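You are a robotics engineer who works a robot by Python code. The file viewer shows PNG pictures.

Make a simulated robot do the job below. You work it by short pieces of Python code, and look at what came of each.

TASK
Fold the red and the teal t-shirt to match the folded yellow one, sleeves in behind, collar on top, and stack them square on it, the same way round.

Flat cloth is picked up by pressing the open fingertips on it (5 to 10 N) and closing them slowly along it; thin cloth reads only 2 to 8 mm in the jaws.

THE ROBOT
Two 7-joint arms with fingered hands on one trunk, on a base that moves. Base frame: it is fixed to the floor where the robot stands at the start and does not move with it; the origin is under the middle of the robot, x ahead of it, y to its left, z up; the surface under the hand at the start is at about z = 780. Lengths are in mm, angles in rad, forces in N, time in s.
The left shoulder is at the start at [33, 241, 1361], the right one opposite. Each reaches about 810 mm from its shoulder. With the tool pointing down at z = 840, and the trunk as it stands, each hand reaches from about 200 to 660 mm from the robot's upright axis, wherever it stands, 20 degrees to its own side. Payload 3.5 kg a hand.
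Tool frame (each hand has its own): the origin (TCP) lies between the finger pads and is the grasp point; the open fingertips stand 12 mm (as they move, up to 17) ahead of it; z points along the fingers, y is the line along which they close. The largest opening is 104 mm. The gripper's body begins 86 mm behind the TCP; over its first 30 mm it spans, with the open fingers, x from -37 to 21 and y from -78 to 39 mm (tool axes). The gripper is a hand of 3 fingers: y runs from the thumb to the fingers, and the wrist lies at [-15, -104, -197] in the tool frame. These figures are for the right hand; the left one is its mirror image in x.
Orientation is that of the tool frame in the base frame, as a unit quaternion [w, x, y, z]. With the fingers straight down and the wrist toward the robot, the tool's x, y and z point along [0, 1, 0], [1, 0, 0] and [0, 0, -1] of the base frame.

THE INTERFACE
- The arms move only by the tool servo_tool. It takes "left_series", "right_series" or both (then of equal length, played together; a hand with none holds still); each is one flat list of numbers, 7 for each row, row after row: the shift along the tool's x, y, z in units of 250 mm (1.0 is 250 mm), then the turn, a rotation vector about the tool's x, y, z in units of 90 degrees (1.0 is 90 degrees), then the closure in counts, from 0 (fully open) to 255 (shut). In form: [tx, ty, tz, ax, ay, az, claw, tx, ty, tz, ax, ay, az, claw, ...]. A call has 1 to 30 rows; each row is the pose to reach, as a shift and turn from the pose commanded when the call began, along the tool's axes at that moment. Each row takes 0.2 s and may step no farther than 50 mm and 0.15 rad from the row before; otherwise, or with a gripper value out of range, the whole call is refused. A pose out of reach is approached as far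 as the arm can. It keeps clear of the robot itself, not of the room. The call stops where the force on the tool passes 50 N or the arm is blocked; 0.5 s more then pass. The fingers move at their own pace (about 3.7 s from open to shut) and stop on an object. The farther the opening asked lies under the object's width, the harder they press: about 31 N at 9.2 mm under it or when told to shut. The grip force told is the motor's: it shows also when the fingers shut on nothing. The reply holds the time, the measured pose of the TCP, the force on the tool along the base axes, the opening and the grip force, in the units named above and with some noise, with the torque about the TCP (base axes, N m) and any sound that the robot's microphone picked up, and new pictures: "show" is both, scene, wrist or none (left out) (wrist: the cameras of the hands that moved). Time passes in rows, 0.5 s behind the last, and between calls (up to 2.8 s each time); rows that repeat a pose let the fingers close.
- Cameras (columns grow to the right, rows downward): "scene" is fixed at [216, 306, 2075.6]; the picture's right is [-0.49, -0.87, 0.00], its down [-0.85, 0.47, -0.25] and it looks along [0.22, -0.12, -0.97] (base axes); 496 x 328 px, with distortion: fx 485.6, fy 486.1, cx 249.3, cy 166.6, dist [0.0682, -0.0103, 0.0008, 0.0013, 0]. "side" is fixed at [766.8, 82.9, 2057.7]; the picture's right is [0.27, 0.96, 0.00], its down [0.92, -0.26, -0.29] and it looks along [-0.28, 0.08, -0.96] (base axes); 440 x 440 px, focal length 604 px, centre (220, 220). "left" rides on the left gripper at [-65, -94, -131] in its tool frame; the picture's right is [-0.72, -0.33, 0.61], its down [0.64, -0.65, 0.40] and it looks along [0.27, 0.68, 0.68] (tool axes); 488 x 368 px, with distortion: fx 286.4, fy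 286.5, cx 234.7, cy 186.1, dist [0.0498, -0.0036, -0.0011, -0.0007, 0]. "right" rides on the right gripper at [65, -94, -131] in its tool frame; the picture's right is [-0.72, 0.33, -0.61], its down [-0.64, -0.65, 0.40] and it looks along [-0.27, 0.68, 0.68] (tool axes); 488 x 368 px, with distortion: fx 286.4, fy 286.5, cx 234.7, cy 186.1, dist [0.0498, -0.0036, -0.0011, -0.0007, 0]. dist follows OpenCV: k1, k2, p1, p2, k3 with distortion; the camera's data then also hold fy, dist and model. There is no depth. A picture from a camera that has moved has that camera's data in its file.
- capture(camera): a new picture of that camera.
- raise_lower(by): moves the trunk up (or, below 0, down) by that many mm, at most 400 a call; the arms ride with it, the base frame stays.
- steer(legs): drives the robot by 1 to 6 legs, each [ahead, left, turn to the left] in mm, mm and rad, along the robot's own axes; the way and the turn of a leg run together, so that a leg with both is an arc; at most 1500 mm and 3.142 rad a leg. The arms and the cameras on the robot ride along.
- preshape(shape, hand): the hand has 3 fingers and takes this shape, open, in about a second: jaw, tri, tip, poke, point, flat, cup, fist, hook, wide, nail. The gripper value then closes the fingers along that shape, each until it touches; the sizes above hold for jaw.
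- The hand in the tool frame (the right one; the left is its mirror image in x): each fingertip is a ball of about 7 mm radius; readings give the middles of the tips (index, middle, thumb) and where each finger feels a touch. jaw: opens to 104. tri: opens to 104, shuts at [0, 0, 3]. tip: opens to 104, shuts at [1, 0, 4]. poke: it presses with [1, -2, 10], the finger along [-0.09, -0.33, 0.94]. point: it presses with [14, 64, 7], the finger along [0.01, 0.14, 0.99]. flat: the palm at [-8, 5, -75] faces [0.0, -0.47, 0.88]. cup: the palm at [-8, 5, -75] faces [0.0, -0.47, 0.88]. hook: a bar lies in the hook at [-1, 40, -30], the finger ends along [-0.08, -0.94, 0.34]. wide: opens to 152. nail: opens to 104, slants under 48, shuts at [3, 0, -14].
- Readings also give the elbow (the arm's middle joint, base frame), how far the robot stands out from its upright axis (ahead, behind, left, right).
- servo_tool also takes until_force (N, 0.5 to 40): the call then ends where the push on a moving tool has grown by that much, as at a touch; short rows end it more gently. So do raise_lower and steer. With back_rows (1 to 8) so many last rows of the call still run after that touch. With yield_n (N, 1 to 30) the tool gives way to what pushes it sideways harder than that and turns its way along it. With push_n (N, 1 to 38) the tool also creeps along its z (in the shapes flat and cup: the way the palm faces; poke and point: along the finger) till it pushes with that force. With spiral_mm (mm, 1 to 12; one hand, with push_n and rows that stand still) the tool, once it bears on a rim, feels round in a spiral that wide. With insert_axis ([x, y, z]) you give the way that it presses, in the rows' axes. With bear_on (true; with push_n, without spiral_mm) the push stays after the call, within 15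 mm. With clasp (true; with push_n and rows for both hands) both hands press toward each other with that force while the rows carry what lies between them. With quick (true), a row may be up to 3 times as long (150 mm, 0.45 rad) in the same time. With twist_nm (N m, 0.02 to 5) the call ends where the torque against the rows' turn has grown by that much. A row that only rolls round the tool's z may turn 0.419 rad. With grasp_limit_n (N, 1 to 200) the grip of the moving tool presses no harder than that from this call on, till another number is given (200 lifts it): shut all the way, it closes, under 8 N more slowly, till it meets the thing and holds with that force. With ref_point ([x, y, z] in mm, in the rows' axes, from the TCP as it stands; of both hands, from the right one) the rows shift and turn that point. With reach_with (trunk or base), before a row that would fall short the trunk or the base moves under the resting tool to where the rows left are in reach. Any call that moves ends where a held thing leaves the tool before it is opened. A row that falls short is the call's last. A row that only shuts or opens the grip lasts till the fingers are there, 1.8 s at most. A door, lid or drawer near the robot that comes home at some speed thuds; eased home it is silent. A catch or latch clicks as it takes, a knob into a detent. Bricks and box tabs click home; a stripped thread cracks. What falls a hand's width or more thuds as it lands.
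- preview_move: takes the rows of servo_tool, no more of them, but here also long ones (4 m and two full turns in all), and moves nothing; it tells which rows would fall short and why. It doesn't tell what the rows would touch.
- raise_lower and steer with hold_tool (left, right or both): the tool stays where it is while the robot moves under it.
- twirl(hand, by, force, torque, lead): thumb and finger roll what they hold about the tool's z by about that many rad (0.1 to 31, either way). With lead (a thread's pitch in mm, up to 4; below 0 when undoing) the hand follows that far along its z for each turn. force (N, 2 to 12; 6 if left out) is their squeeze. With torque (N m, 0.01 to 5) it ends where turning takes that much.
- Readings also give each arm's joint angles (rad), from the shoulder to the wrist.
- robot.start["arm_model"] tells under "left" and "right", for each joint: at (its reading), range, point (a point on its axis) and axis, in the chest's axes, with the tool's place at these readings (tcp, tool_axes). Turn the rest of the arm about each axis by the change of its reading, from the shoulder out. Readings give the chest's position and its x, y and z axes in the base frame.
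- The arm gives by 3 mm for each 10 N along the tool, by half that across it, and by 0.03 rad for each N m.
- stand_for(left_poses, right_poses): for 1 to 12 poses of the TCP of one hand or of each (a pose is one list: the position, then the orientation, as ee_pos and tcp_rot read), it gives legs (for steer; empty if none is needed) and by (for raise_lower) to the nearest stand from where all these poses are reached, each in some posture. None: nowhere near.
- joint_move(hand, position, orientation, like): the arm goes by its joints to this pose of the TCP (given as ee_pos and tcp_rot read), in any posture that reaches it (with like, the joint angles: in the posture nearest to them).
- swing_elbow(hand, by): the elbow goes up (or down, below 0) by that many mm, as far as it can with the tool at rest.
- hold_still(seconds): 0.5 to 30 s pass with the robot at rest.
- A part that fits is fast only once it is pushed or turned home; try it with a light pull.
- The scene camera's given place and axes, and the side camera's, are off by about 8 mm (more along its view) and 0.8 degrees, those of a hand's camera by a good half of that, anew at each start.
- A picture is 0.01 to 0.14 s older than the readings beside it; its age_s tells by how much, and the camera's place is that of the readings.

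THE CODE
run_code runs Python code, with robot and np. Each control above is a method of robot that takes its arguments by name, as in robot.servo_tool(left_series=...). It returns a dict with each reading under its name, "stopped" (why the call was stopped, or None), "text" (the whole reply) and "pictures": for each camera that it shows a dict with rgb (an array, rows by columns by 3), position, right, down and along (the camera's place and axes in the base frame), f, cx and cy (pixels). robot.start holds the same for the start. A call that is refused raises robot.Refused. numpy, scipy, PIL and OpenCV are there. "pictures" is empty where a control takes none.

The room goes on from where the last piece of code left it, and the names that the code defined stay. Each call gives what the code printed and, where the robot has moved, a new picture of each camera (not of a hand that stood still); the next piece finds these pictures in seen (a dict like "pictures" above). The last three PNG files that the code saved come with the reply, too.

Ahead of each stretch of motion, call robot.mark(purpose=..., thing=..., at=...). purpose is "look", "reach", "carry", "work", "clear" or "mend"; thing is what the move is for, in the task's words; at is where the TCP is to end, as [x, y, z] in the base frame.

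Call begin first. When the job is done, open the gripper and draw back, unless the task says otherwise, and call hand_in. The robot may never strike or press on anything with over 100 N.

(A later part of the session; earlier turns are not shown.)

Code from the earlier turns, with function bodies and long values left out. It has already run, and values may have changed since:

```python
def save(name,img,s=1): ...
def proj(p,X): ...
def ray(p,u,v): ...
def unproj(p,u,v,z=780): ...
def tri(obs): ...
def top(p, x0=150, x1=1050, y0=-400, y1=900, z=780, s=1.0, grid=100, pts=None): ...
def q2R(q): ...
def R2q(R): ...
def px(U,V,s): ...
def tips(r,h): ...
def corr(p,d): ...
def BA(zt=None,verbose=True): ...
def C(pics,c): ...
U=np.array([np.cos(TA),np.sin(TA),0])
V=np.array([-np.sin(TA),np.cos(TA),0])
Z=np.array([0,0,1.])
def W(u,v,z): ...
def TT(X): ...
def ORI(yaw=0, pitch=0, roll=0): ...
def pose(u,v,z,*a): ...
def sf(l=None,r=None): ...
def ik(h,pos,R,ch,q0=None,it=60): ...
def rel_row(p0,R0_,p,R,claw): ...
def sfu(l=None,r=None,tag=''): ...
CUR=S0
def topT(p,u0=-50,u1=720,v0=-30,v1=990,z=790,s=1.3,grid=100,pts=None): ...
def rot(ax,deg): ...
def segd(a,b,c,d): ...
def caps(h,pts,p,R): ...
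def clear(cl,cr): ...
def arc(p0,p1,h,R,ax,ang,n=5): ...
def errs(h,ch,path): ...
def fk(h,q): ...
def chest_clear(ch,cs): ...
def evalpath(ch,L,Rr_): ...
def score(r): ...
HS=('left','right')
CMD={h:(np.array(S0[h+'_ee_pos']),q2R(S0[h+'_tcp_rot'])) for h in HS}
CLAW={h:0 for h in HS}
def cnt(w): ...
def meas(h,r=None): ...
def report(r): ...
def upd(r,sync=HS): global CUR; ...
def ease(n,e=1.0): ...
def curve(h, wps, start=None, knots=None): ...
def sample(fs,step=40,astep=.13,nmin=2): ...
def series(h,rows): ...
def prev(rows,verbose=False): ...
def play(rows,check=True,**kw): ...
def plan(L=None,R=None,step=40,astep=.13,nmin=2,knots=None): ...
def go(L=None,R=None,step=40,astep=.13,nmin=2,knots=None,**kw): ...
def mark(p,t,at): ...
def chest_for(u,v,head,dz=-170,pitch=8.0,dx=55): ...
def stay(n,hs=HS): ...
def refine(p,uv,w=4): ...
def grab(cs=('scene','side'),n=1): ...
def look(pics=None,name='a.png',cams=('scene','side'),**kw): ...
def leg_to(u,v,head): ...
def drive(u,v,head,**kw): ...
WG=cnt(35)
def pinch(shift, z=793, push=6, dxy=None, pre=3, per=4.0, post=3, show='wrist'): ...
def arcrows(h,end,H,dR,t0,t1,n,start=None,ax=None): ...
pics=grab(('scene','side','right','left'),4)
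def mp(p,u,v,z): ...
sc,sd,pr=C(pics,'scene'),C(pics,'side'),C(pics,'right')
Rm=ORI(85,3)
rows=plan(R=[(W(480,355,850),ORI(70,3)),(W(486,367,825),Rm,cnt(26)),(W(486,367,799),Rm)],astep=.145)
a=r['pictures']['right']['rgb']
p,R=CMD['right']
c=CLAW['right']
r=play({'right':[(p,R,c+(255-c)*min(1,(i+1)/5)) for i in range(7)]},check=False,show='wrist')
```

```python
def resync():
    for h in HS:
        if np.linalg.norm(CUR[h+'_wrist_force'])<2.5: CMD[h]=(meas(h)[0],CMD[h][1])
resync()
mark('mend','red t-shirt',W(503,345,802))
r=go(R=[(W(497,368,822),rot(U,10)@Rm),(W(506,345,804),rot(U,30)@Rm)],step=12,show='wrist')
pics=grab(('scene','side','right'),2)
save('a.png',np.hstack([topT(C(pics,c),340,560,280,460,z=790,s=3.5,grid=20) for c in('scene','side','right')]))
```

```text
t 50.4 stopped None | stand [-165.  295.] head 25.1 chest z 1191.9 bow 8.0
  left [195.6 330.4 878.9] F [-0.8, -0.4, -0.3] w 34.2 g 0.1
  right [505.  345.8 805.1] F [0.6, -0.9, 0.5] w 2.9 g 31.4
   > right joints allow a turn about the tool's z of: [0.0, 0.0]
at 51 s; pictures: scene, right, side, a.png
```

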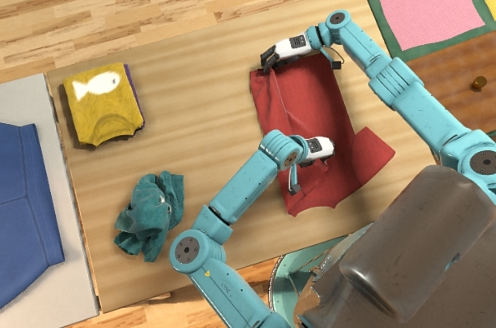

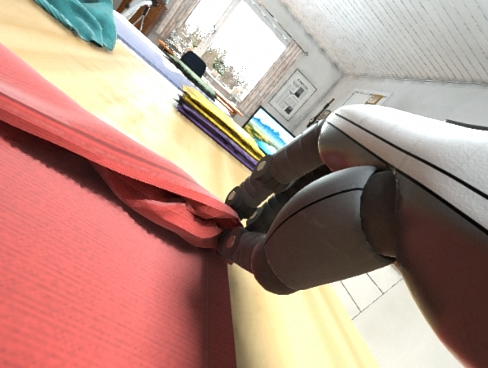

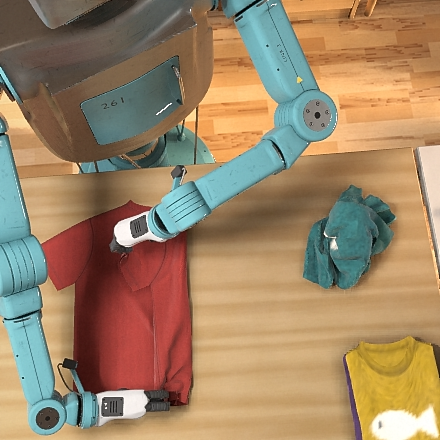

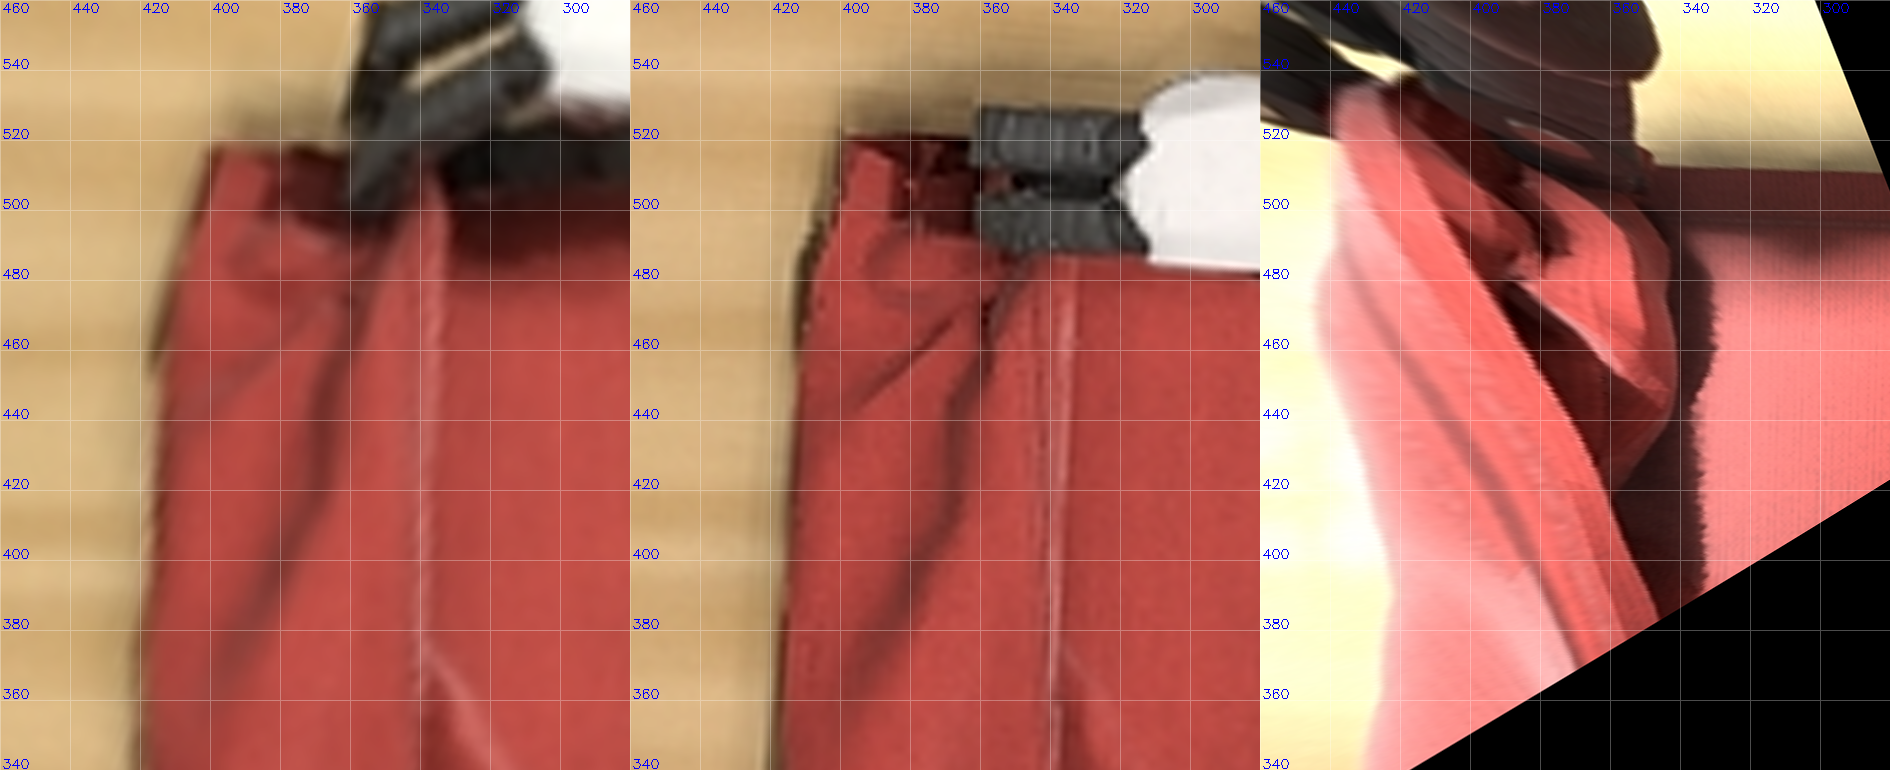

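```python
_=look(pics,u0=30,u1=570,v0=40,v1=500,s=2,grid=50)
```

```text
at 51 s; pictures: a.png
```

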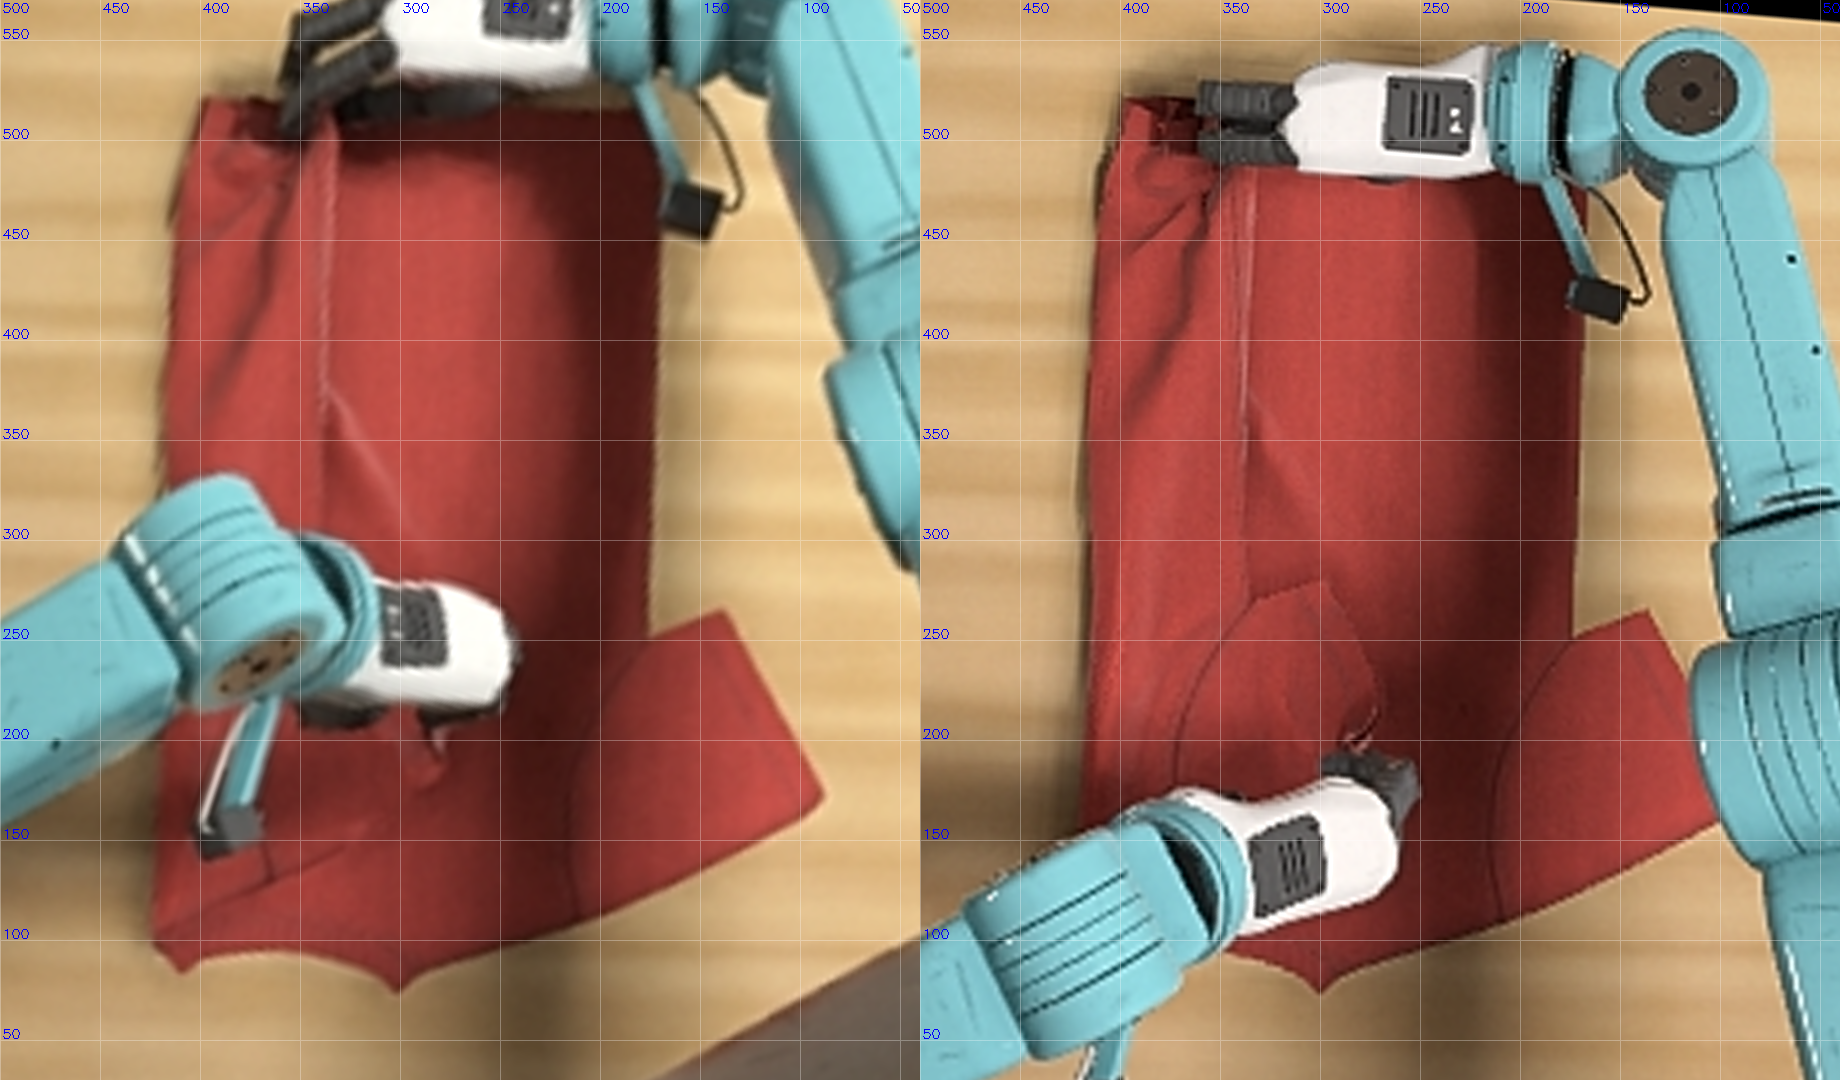

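```python
pics=grab(('scene','side','left'),4)
save('a.png',np.hstack([topT(C(pics,c),140,290,240,380,z=788,s=4.2,grid=20) for c in('scene','side','left')]))
save('b.png',pics['left']['rgb'][150:300,200:350],6)
```

```text
at 51 s; pictures: a.png, b.png
```

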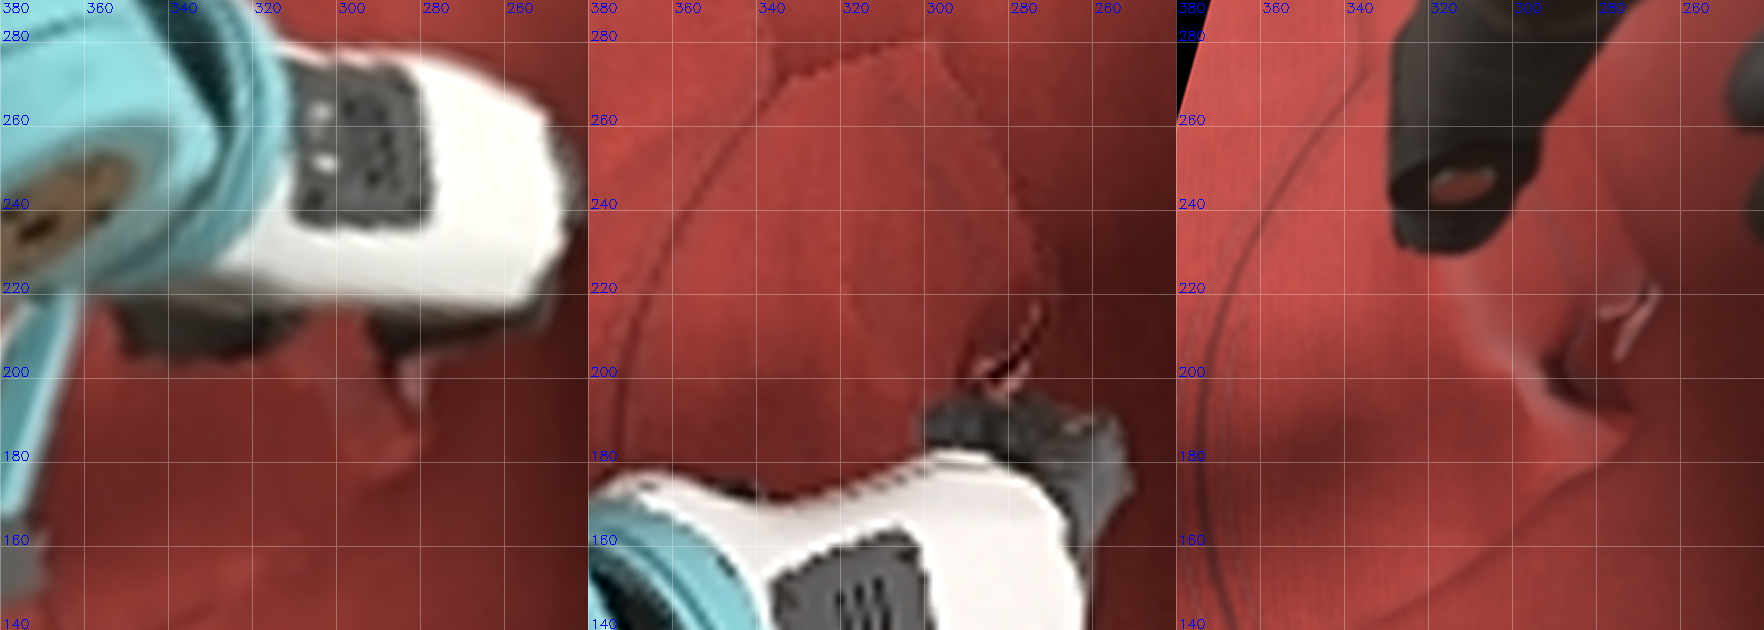

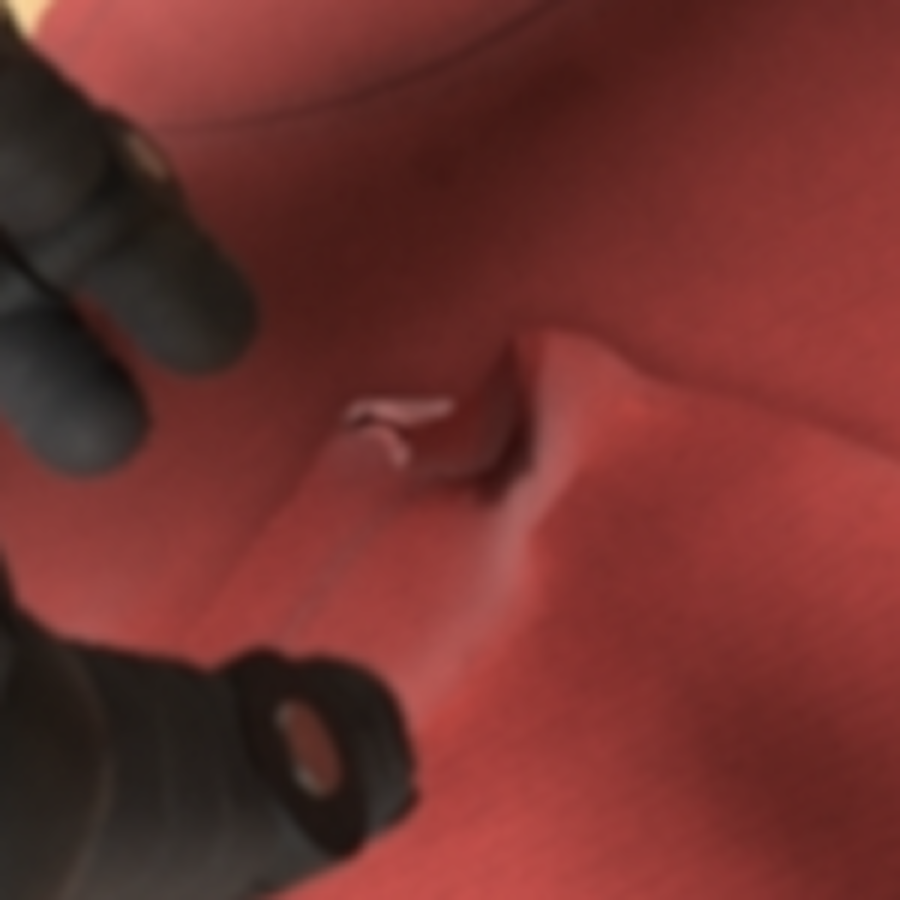

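```python
resync()
mark('mend','red t-shirt',W(187,287,797))
r=go(L=[(W(188,290,830),ORI(-78,3)),(W(187,287,797),)],step=25)
p,R=CMD['left']; c=CLAW['left']
r=play({'left':[(p,R,c+(255-c)*min(1,(i+1)/6)) for i in range(8)]},check=False,show='wrist')
print(r['left_fingertips'])
save('a.png',r['pictures']['left']['rgb'][120:340,130:380],4)
```

```text
t 52.2 stopped None | stand [-165.  295.] head 25.1 chest z 1191.9 bow 8.0
  left [187.2 286.8 797.2] F [-0.5, 0.2, 0.6] w 34.2 g 0.1
  right [504.9 345.8 804.5] F [1.1, -1.3, 0.1] w 2.9 g 31.3
   > left joints allow a turn about the tool's z of: [1.222, -1.571]
t 54.6 stopped None | stand [-165.  295.] head 25.1 chest z 1191.9 bow 8.0
  left [187.1 287.  797.4] F [-0.6, 0.4, 0.3] w 3.6 g 30.6
  right [504.9 345.8 804.5] F [0.4, -1.2, 0.2] w 2.9 g 30.7
   > left_mean force: [-0.41, 0.08, 0.32]
   > right_mean force: [0.58, -1.33, -0.02]
   > left joints allow a turn about the tool's z of: [1.222, -1.571]
[[-6.8, 10.8, 4.1], [12.0, 5.7, 2.1], [0.3, 3.7, -2.0]]
at 55 s; pictures: scene, left, side, a.png
```

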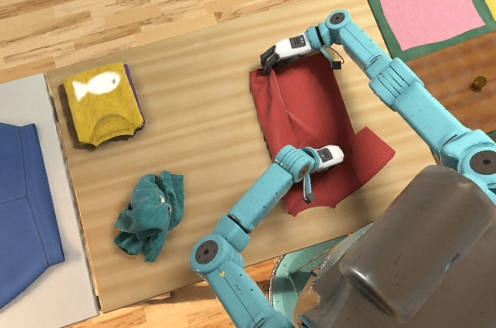

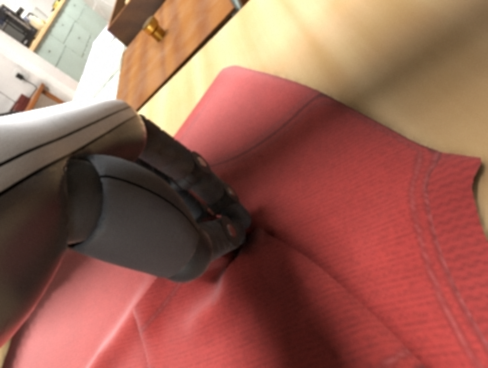

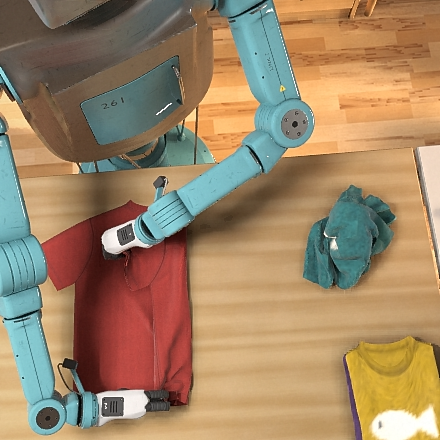

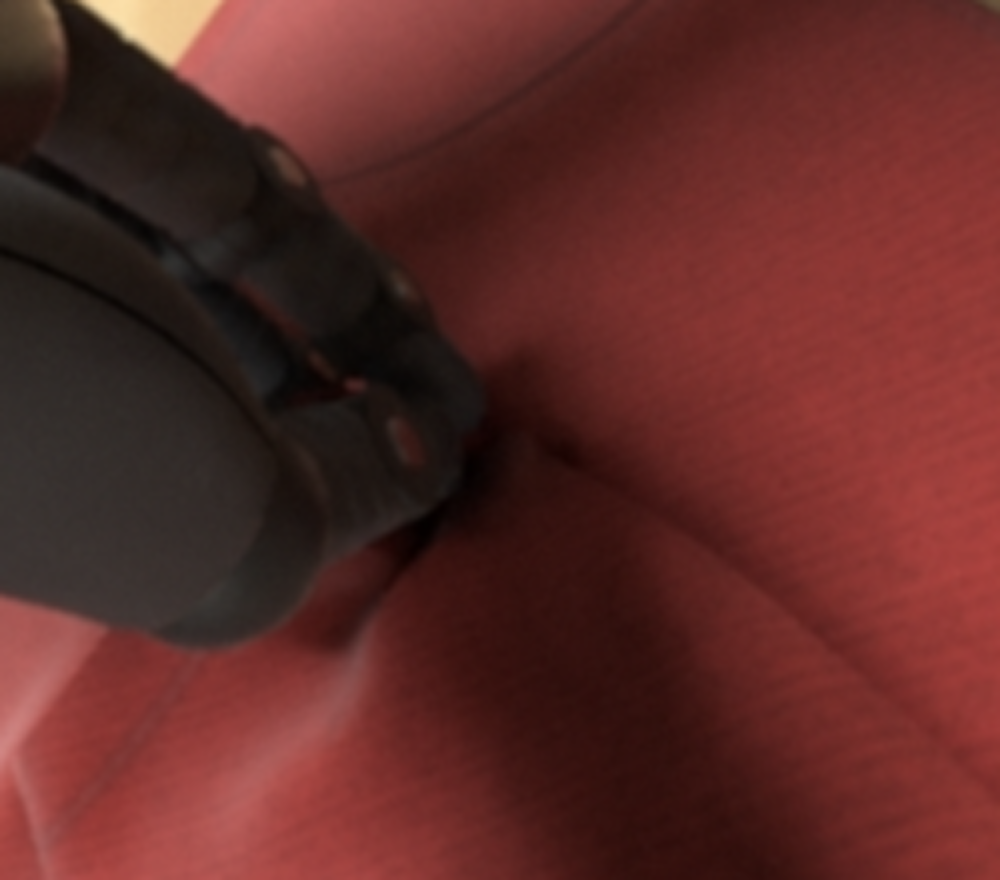

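```python
resync()
mark('mend','red t-shirt',W(183,440,895))
r=go([(W(186,350,860),),(W(183,440,897),ORI(-82,3))],[(W(502,378,828),rot(U,12)@ORI(76,3)),(W(500,420,836),ORI(66,3))],step=22,show='wrist')
_=look(u0=30,u1=570,v0=40,v1=500,s=2,grid=50)
```

```text
t 57.5 stopped None | stand [-165.  295.] head 25.1 chest z 1192.2 bow 8.0
  left [182.7 439.7 896.5] F [-0.3, -0.5, -0.1] w 2.9 g 30.9
  right [501.8 420.  835.2] F [-0.5, -0.6, -0.5] w 2.9 g 30.8
   > left joints allow a turn about the tool's z of: [2.618, -1.92]
   > right joints allow a turn about the tool's z of: [1.92, -0.349]
at 58 s; pictures: scene, right, left, side, a.png
```

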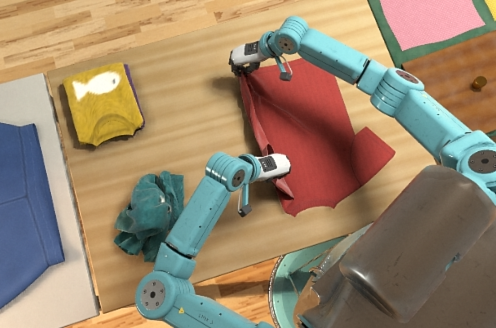

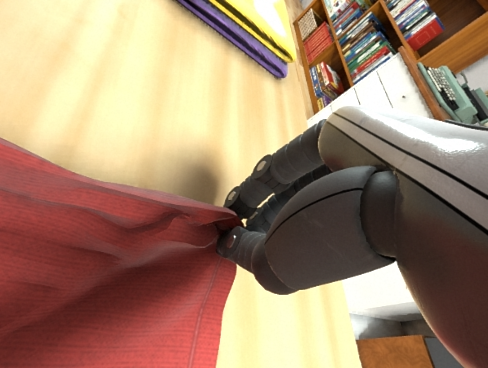

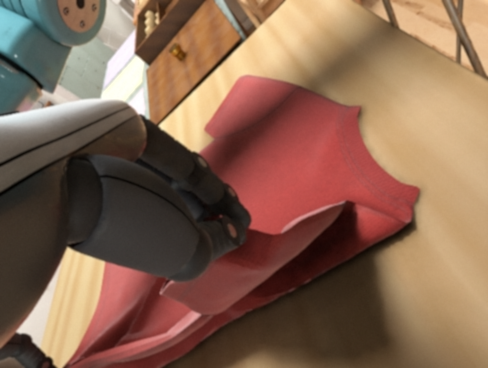

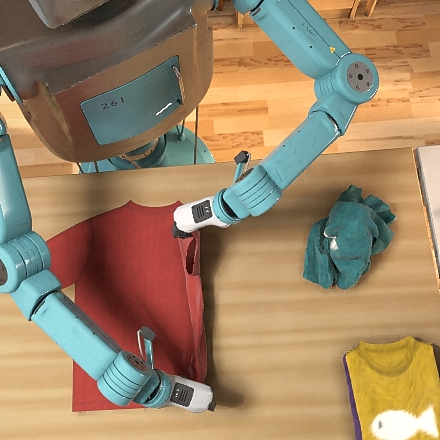

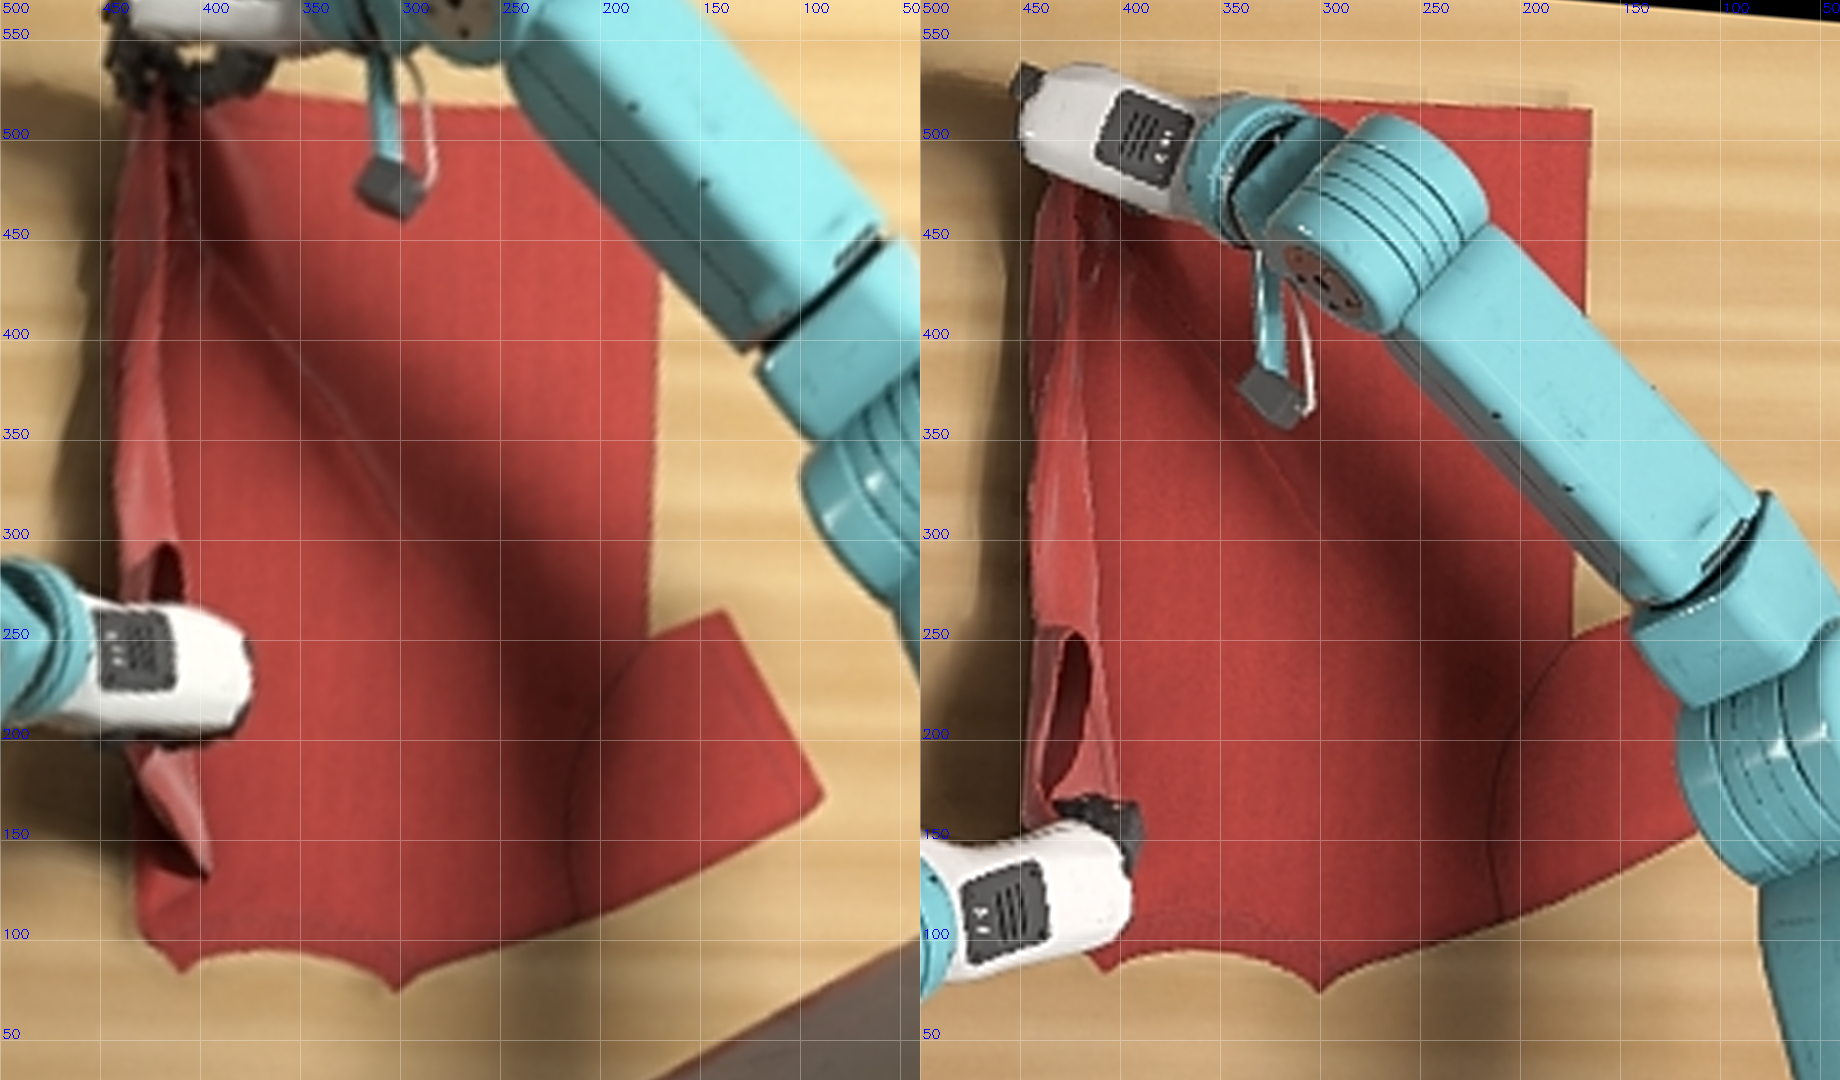

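```python
resync()
mark('work','red t-shirt',W(177,322,802))
r=go([(W(180,460,878),),(W(178,395,842),),(W(177,322,802),rot(U,18)@ORI(-82,3))],[(W(501,424,830),),(W(503,398,816),),(W(506,370,803),rot(U,22)@ORI(72,3))],step=20,knots=[0,.2,.6,1],show='wrist')
_=look(u0=30,u1=570,v0=40,v1=500,s=2,grid=50)
```

```text
t 61.0 stopped None | stand [-165.  295.] head 25.1 chest z 1192.0 bow 8.0
  left [176.5 322.2 802.1] F [0.0, 0.1, -0.6] w 2.9 g 31.4
  right [506.  369.4 803.7] F [0.3, -0.6, -0.1] w 2.9 g 31.7
   > left joints allow a turn about the tool's z of: [1.047, -1.745]
   > right joints allow a turn about the tool's z of: [2.618, -0.175]
at 61 s; pictures: scene, right, left, side, a.png
```

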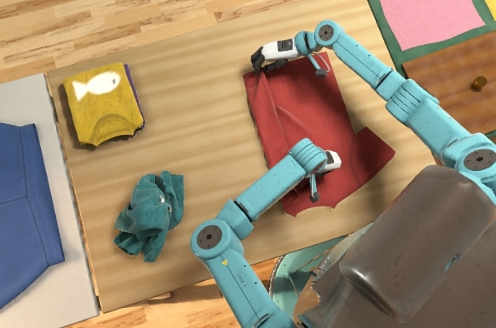

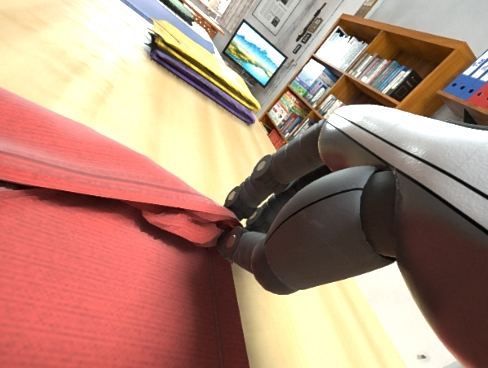

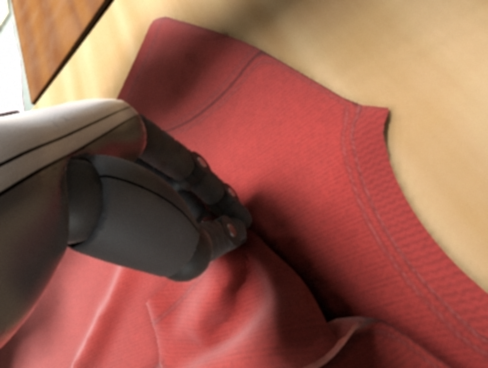

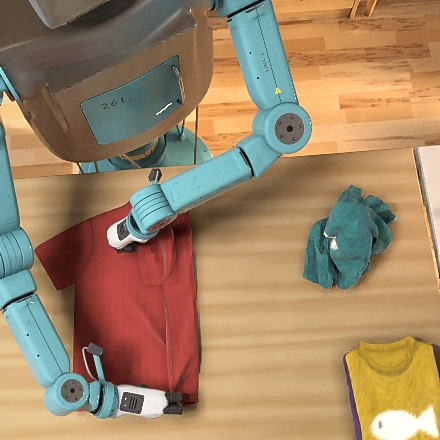

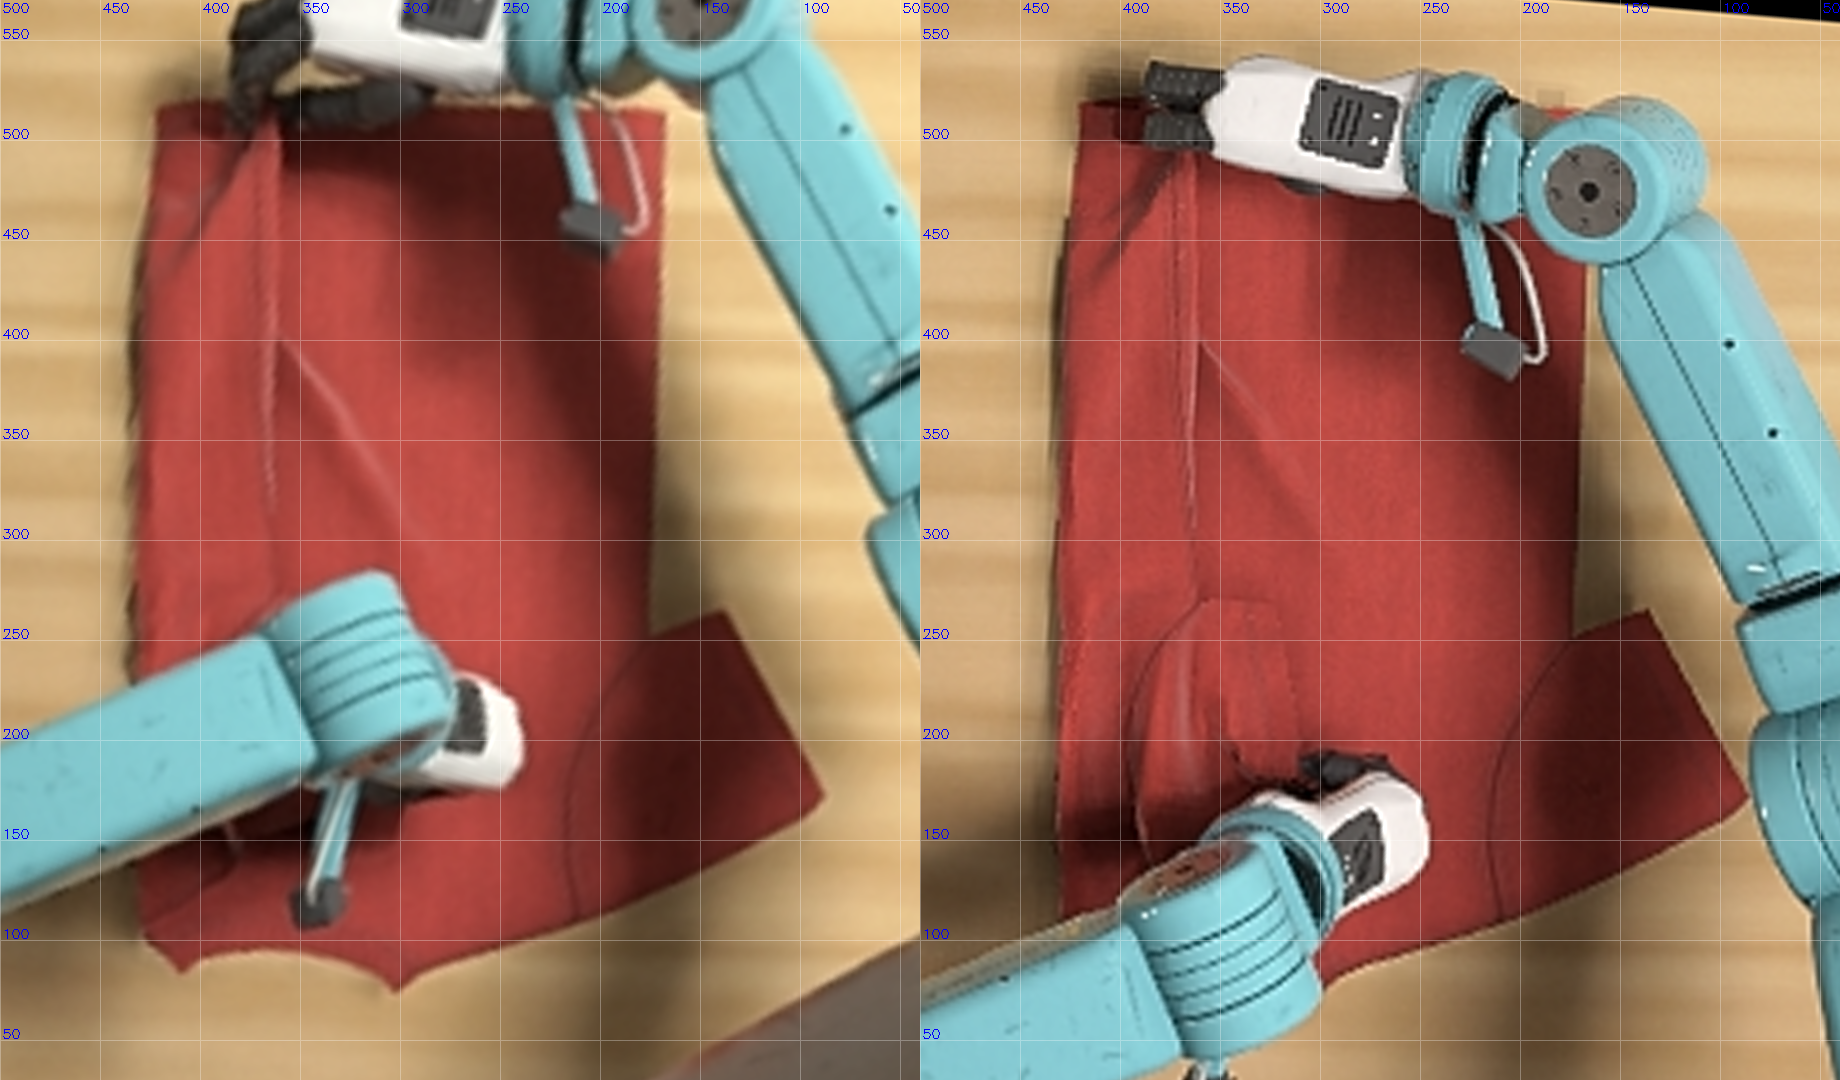

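```python
resync()
mark('work','red t-shirt',W(180,303,803))
r=go([(W(180,303,803),)],[(W(507,366,802),)],step=8)
mark('clear','red t-shirt',W(330,570,900))
rows={}
for h,d in(('left',-16*V+3*Z),('right',-10*V+3*Z)):
    p,R=CMD[h]; rows[h]=[(p+d*max(0,i-1)/4,R,255-(255-cnt(30))*(i+1)/6) for i in range(6)]
up=sample({'left':curve('left',[(W(182,285,830),),(W(215,440,895),ORI(-60,3)),(W(340,570,905),ORI(-15,3))],start=rows['left'][-1]),
 'right':curve('right',[(W(507,350,830),),(W(440,300,880),ORI(90,3)),(W(310,330,880),ORI(120,0))],start=rows['right'][-1])},step=40)
r=play({h:rows[h]+up[h] for h in HS})
_=look(u0=30,u1=570,v0=40,v1=500,s=2,grid=50)
```

```text
t 62.3 stopped None | stand [-165.  295.] head 25.1 chest z 1192.0 bow 8.0
  left [180.1 302.8 803. ] F [0.1, -0.3, -0.7] w 2.9 g 30.8
  right [506.8 366.5 801.3] F [-0.3, 0.0, -0.5] w 2.9 g 30.5
   > left joints allow a turn about the tool's z of: [0.873, -1.571]
   > right joints allow a turn about the tool's z of: [2.618, -0.175]
t 67.6 stopped None | stand [-165.  295.] head 25.1 chest z 1192.3 bow 8.0
  left [340.4 570.3 905.5] F [-0.7, -0.2, -0.2] w 29.2 g 0.0
  right [309.7 331.  880.5] F [-0.1, -0.6, -0.2] w 29.5 g 0.1
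   > left joints allow a turn about the tool's z of: [1.396, -2.269]
   > right joints allow a turn about the tool's z of: [2.094, -2.443]
at 68 s; pictures: scene, right, left, side, a.png
```

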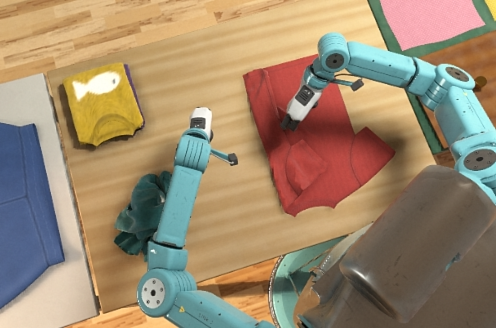

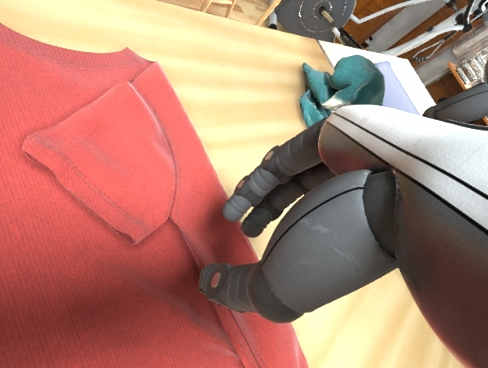

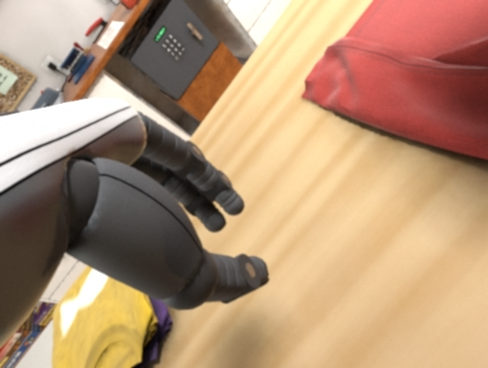

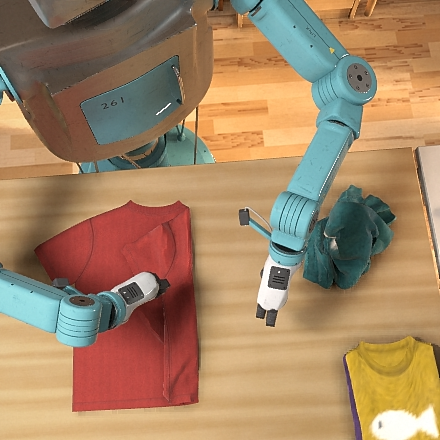

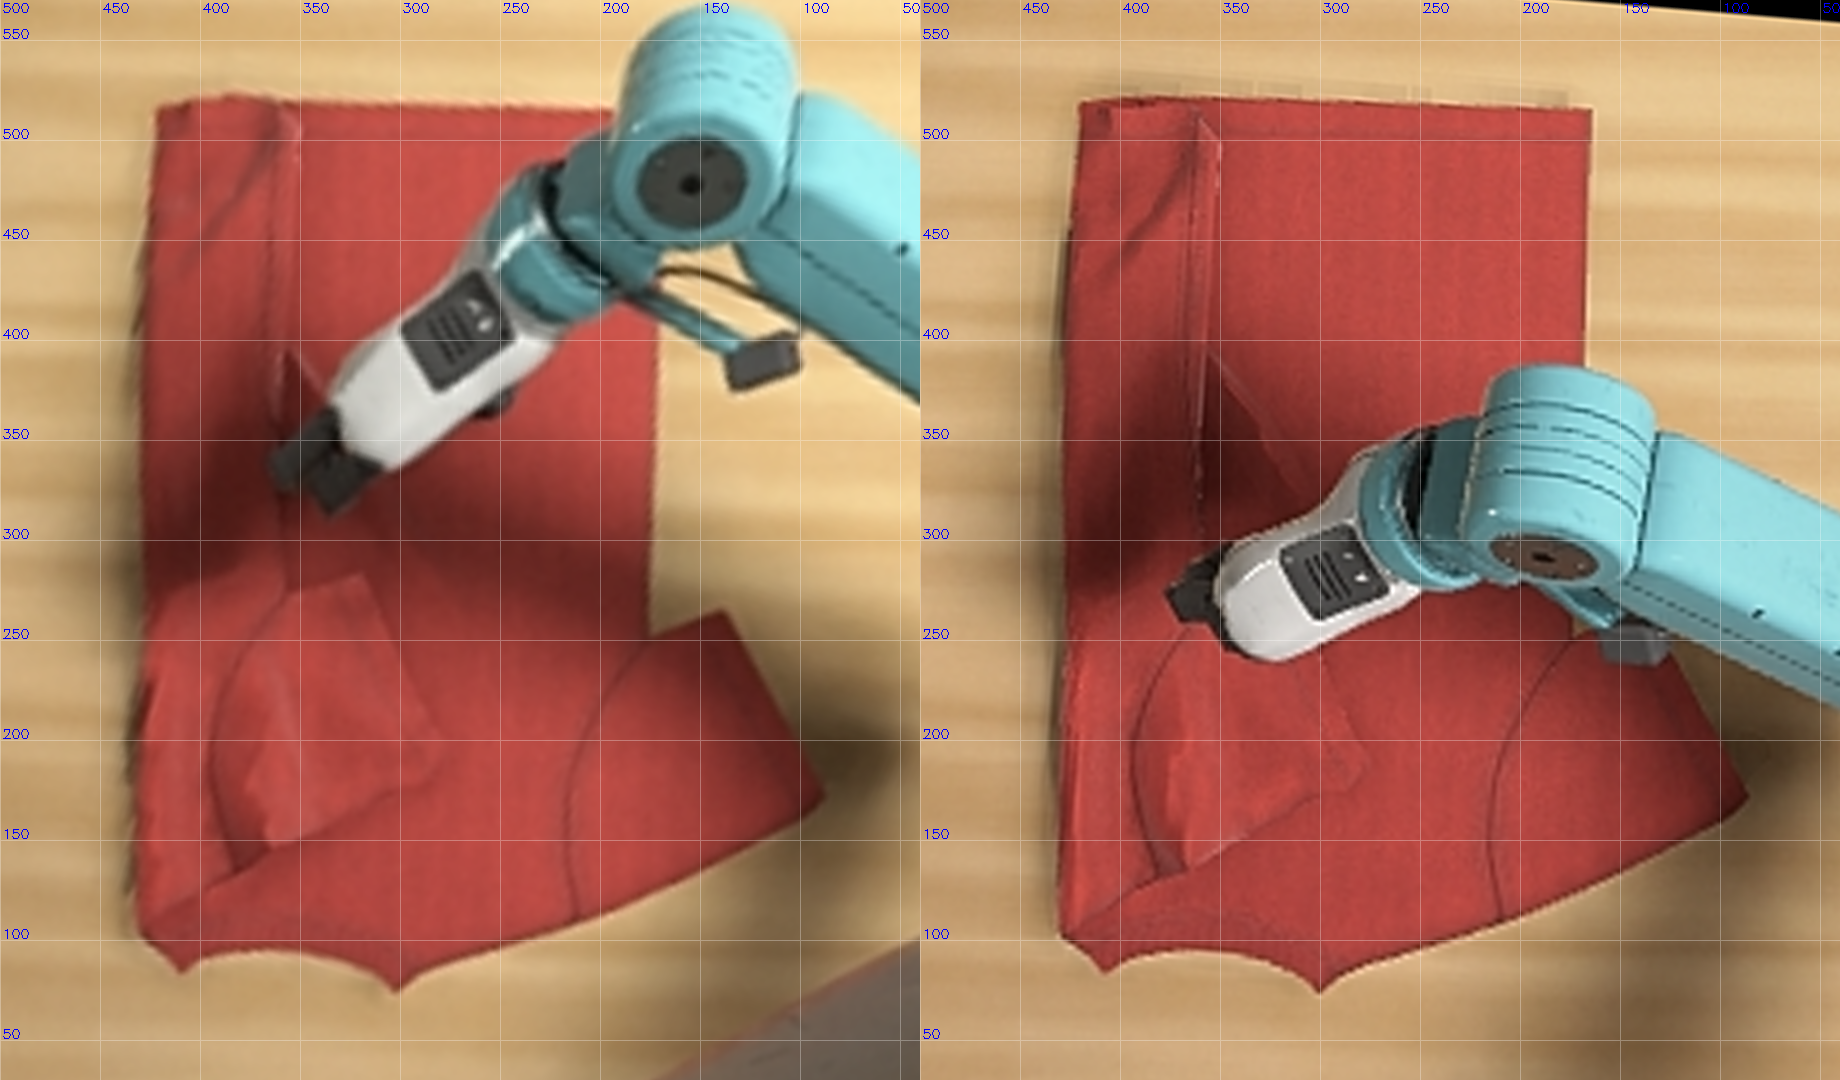

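```python
for st in((-165,373,-25),(-165,360,-27),(-160,365,-30)):
    ch=chest_for(*st)
    print(st,evalpath(ch,arc(W(500,186,792),W(500,290,800),45,ORI(-62),U,-25,3),arc(W(176,112,792),W(184,385,802),100,ORI(84),U,-15,3)))
mark('reach','red t-shirt',W(176,112,806))
r=drive(-165,365,-27)
```

```text
(-165, 373, -25) (0, 109, 51, 571, np.float64(0.24))
(-165, 360, -27) (0, 110, 42, 557, np.float64(0.16))
(-160, 365, -30) (0, 120, 35, 544, np.float64(0.13))
t 70.5 stopped None | stand [-168.  365.] head -26.5 chest z 1192.3 bow 8.0
  left [366.6 141.6 905.1] F [-0.6, 0.0, 0.0] w 29.2 g 0.0
  right [160.6  15.9 880.5] F [-0.2, -0.1, 0.0] w 29.5 g 0.1
at 70 s; pictures: scene, right, left, side
```

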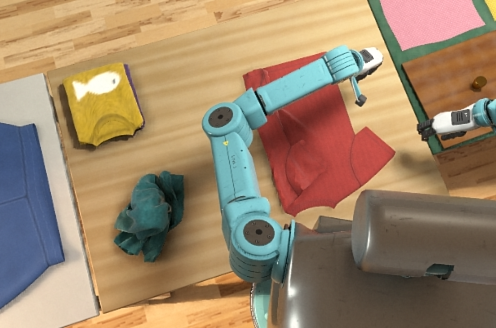

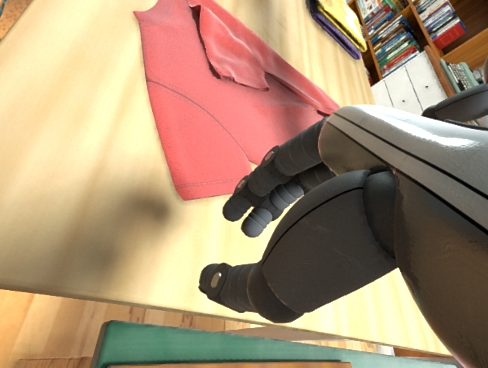

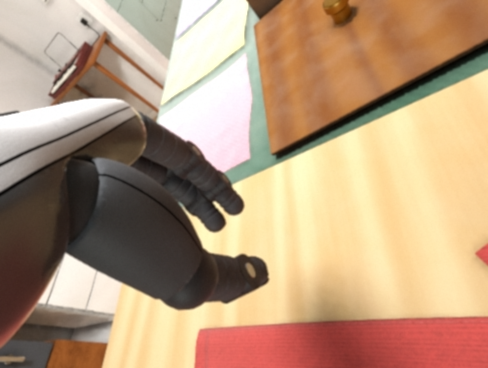

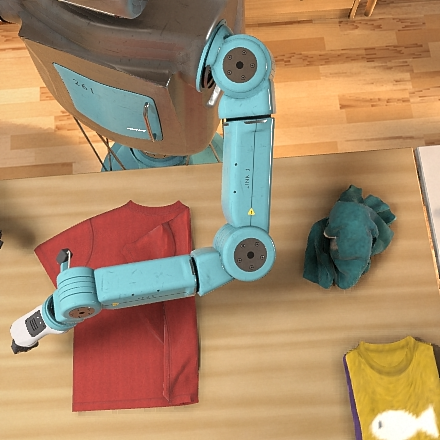

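```python
RL,RR=ORI(-73,1),ORI(83,2)
pL,pR=W(495,185,806),W(175,114,806)
rows=plan([(W(470,175,850),),(pL,RL,cnt(32))],[(W(172,90,835),),(pR,RR,cnt(35))],step=30)
fold=sample({'left':curve('left',[(W(497,247,835),rot(U,-8)@RL),(W(500,300,802),rot(U,-22)@RL)],start=(pL,RL,WG)),'right':curve('right',[(W(180,255,895),rot(U,-6)@RR),(W(190,380,804),rot(U,-15)@RR)],start=(pR,RR,WG))})
ok=prev({h:rows[h]+fold[h] for h in HS},True)
if ok:
    r=play(rows,show='wrist'); print(r['left_fingertips'],r['right_fingertips'])
    pl,pr=C(r['pictures'],'left'),C(r['pictures'],'right')
    save('a.png',np.hstack([topT(pl,420,580,110,270,z=783,s=4,grid=20,pts=[TT(t) for t in tips(CUR,'left')]),topT(pr,100,260,40,200,z=783,s=4,grid=20,pts=[TT(t) for t in tips(CUR,'right')])]))
```

```text
PREVIEW every row is in reach
left fingertips at the last pose, as now bent (base frame): [[708.0, -96.0, 807.0], [725.0, -94.0, 806.0], [709.0, -54.0, 791.0]]
right fingertips at the last pose, as now bent (base frame): [[423.0, 84.0, 795.0], [439.0, 78.0, 796.0], [416.0, 40.0, 806.0]]
t 72.6 stopped None | stand [-168.  365.] head -26.5 chest z 1192.3 bow 8.0
  left [494.1 184.6 806.4] F [-0.9, 0.6, -0.2] w 31.3 g 0.2
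  right [175.5 114.1 806.2] F [-0.6, -0.3, 0.1] w 34.6 g 0.1
   > left joints allow a turn about the tool's z of: [0.0, -1.571]
   > right joints allow a turn about the tool's z of: [2.618, -2.443]
[[-5.3, 23.4, 4.1], [10.6, 22.7, 3.2], [-0.2, -24.9, 3.8]] [[5.8, 23.9, 3.8], [-10.7, 23.6, 4.0], [0.3, -24.3, 3.1]]
at 73 s; pictures: scene, right, left, side, a.png
```

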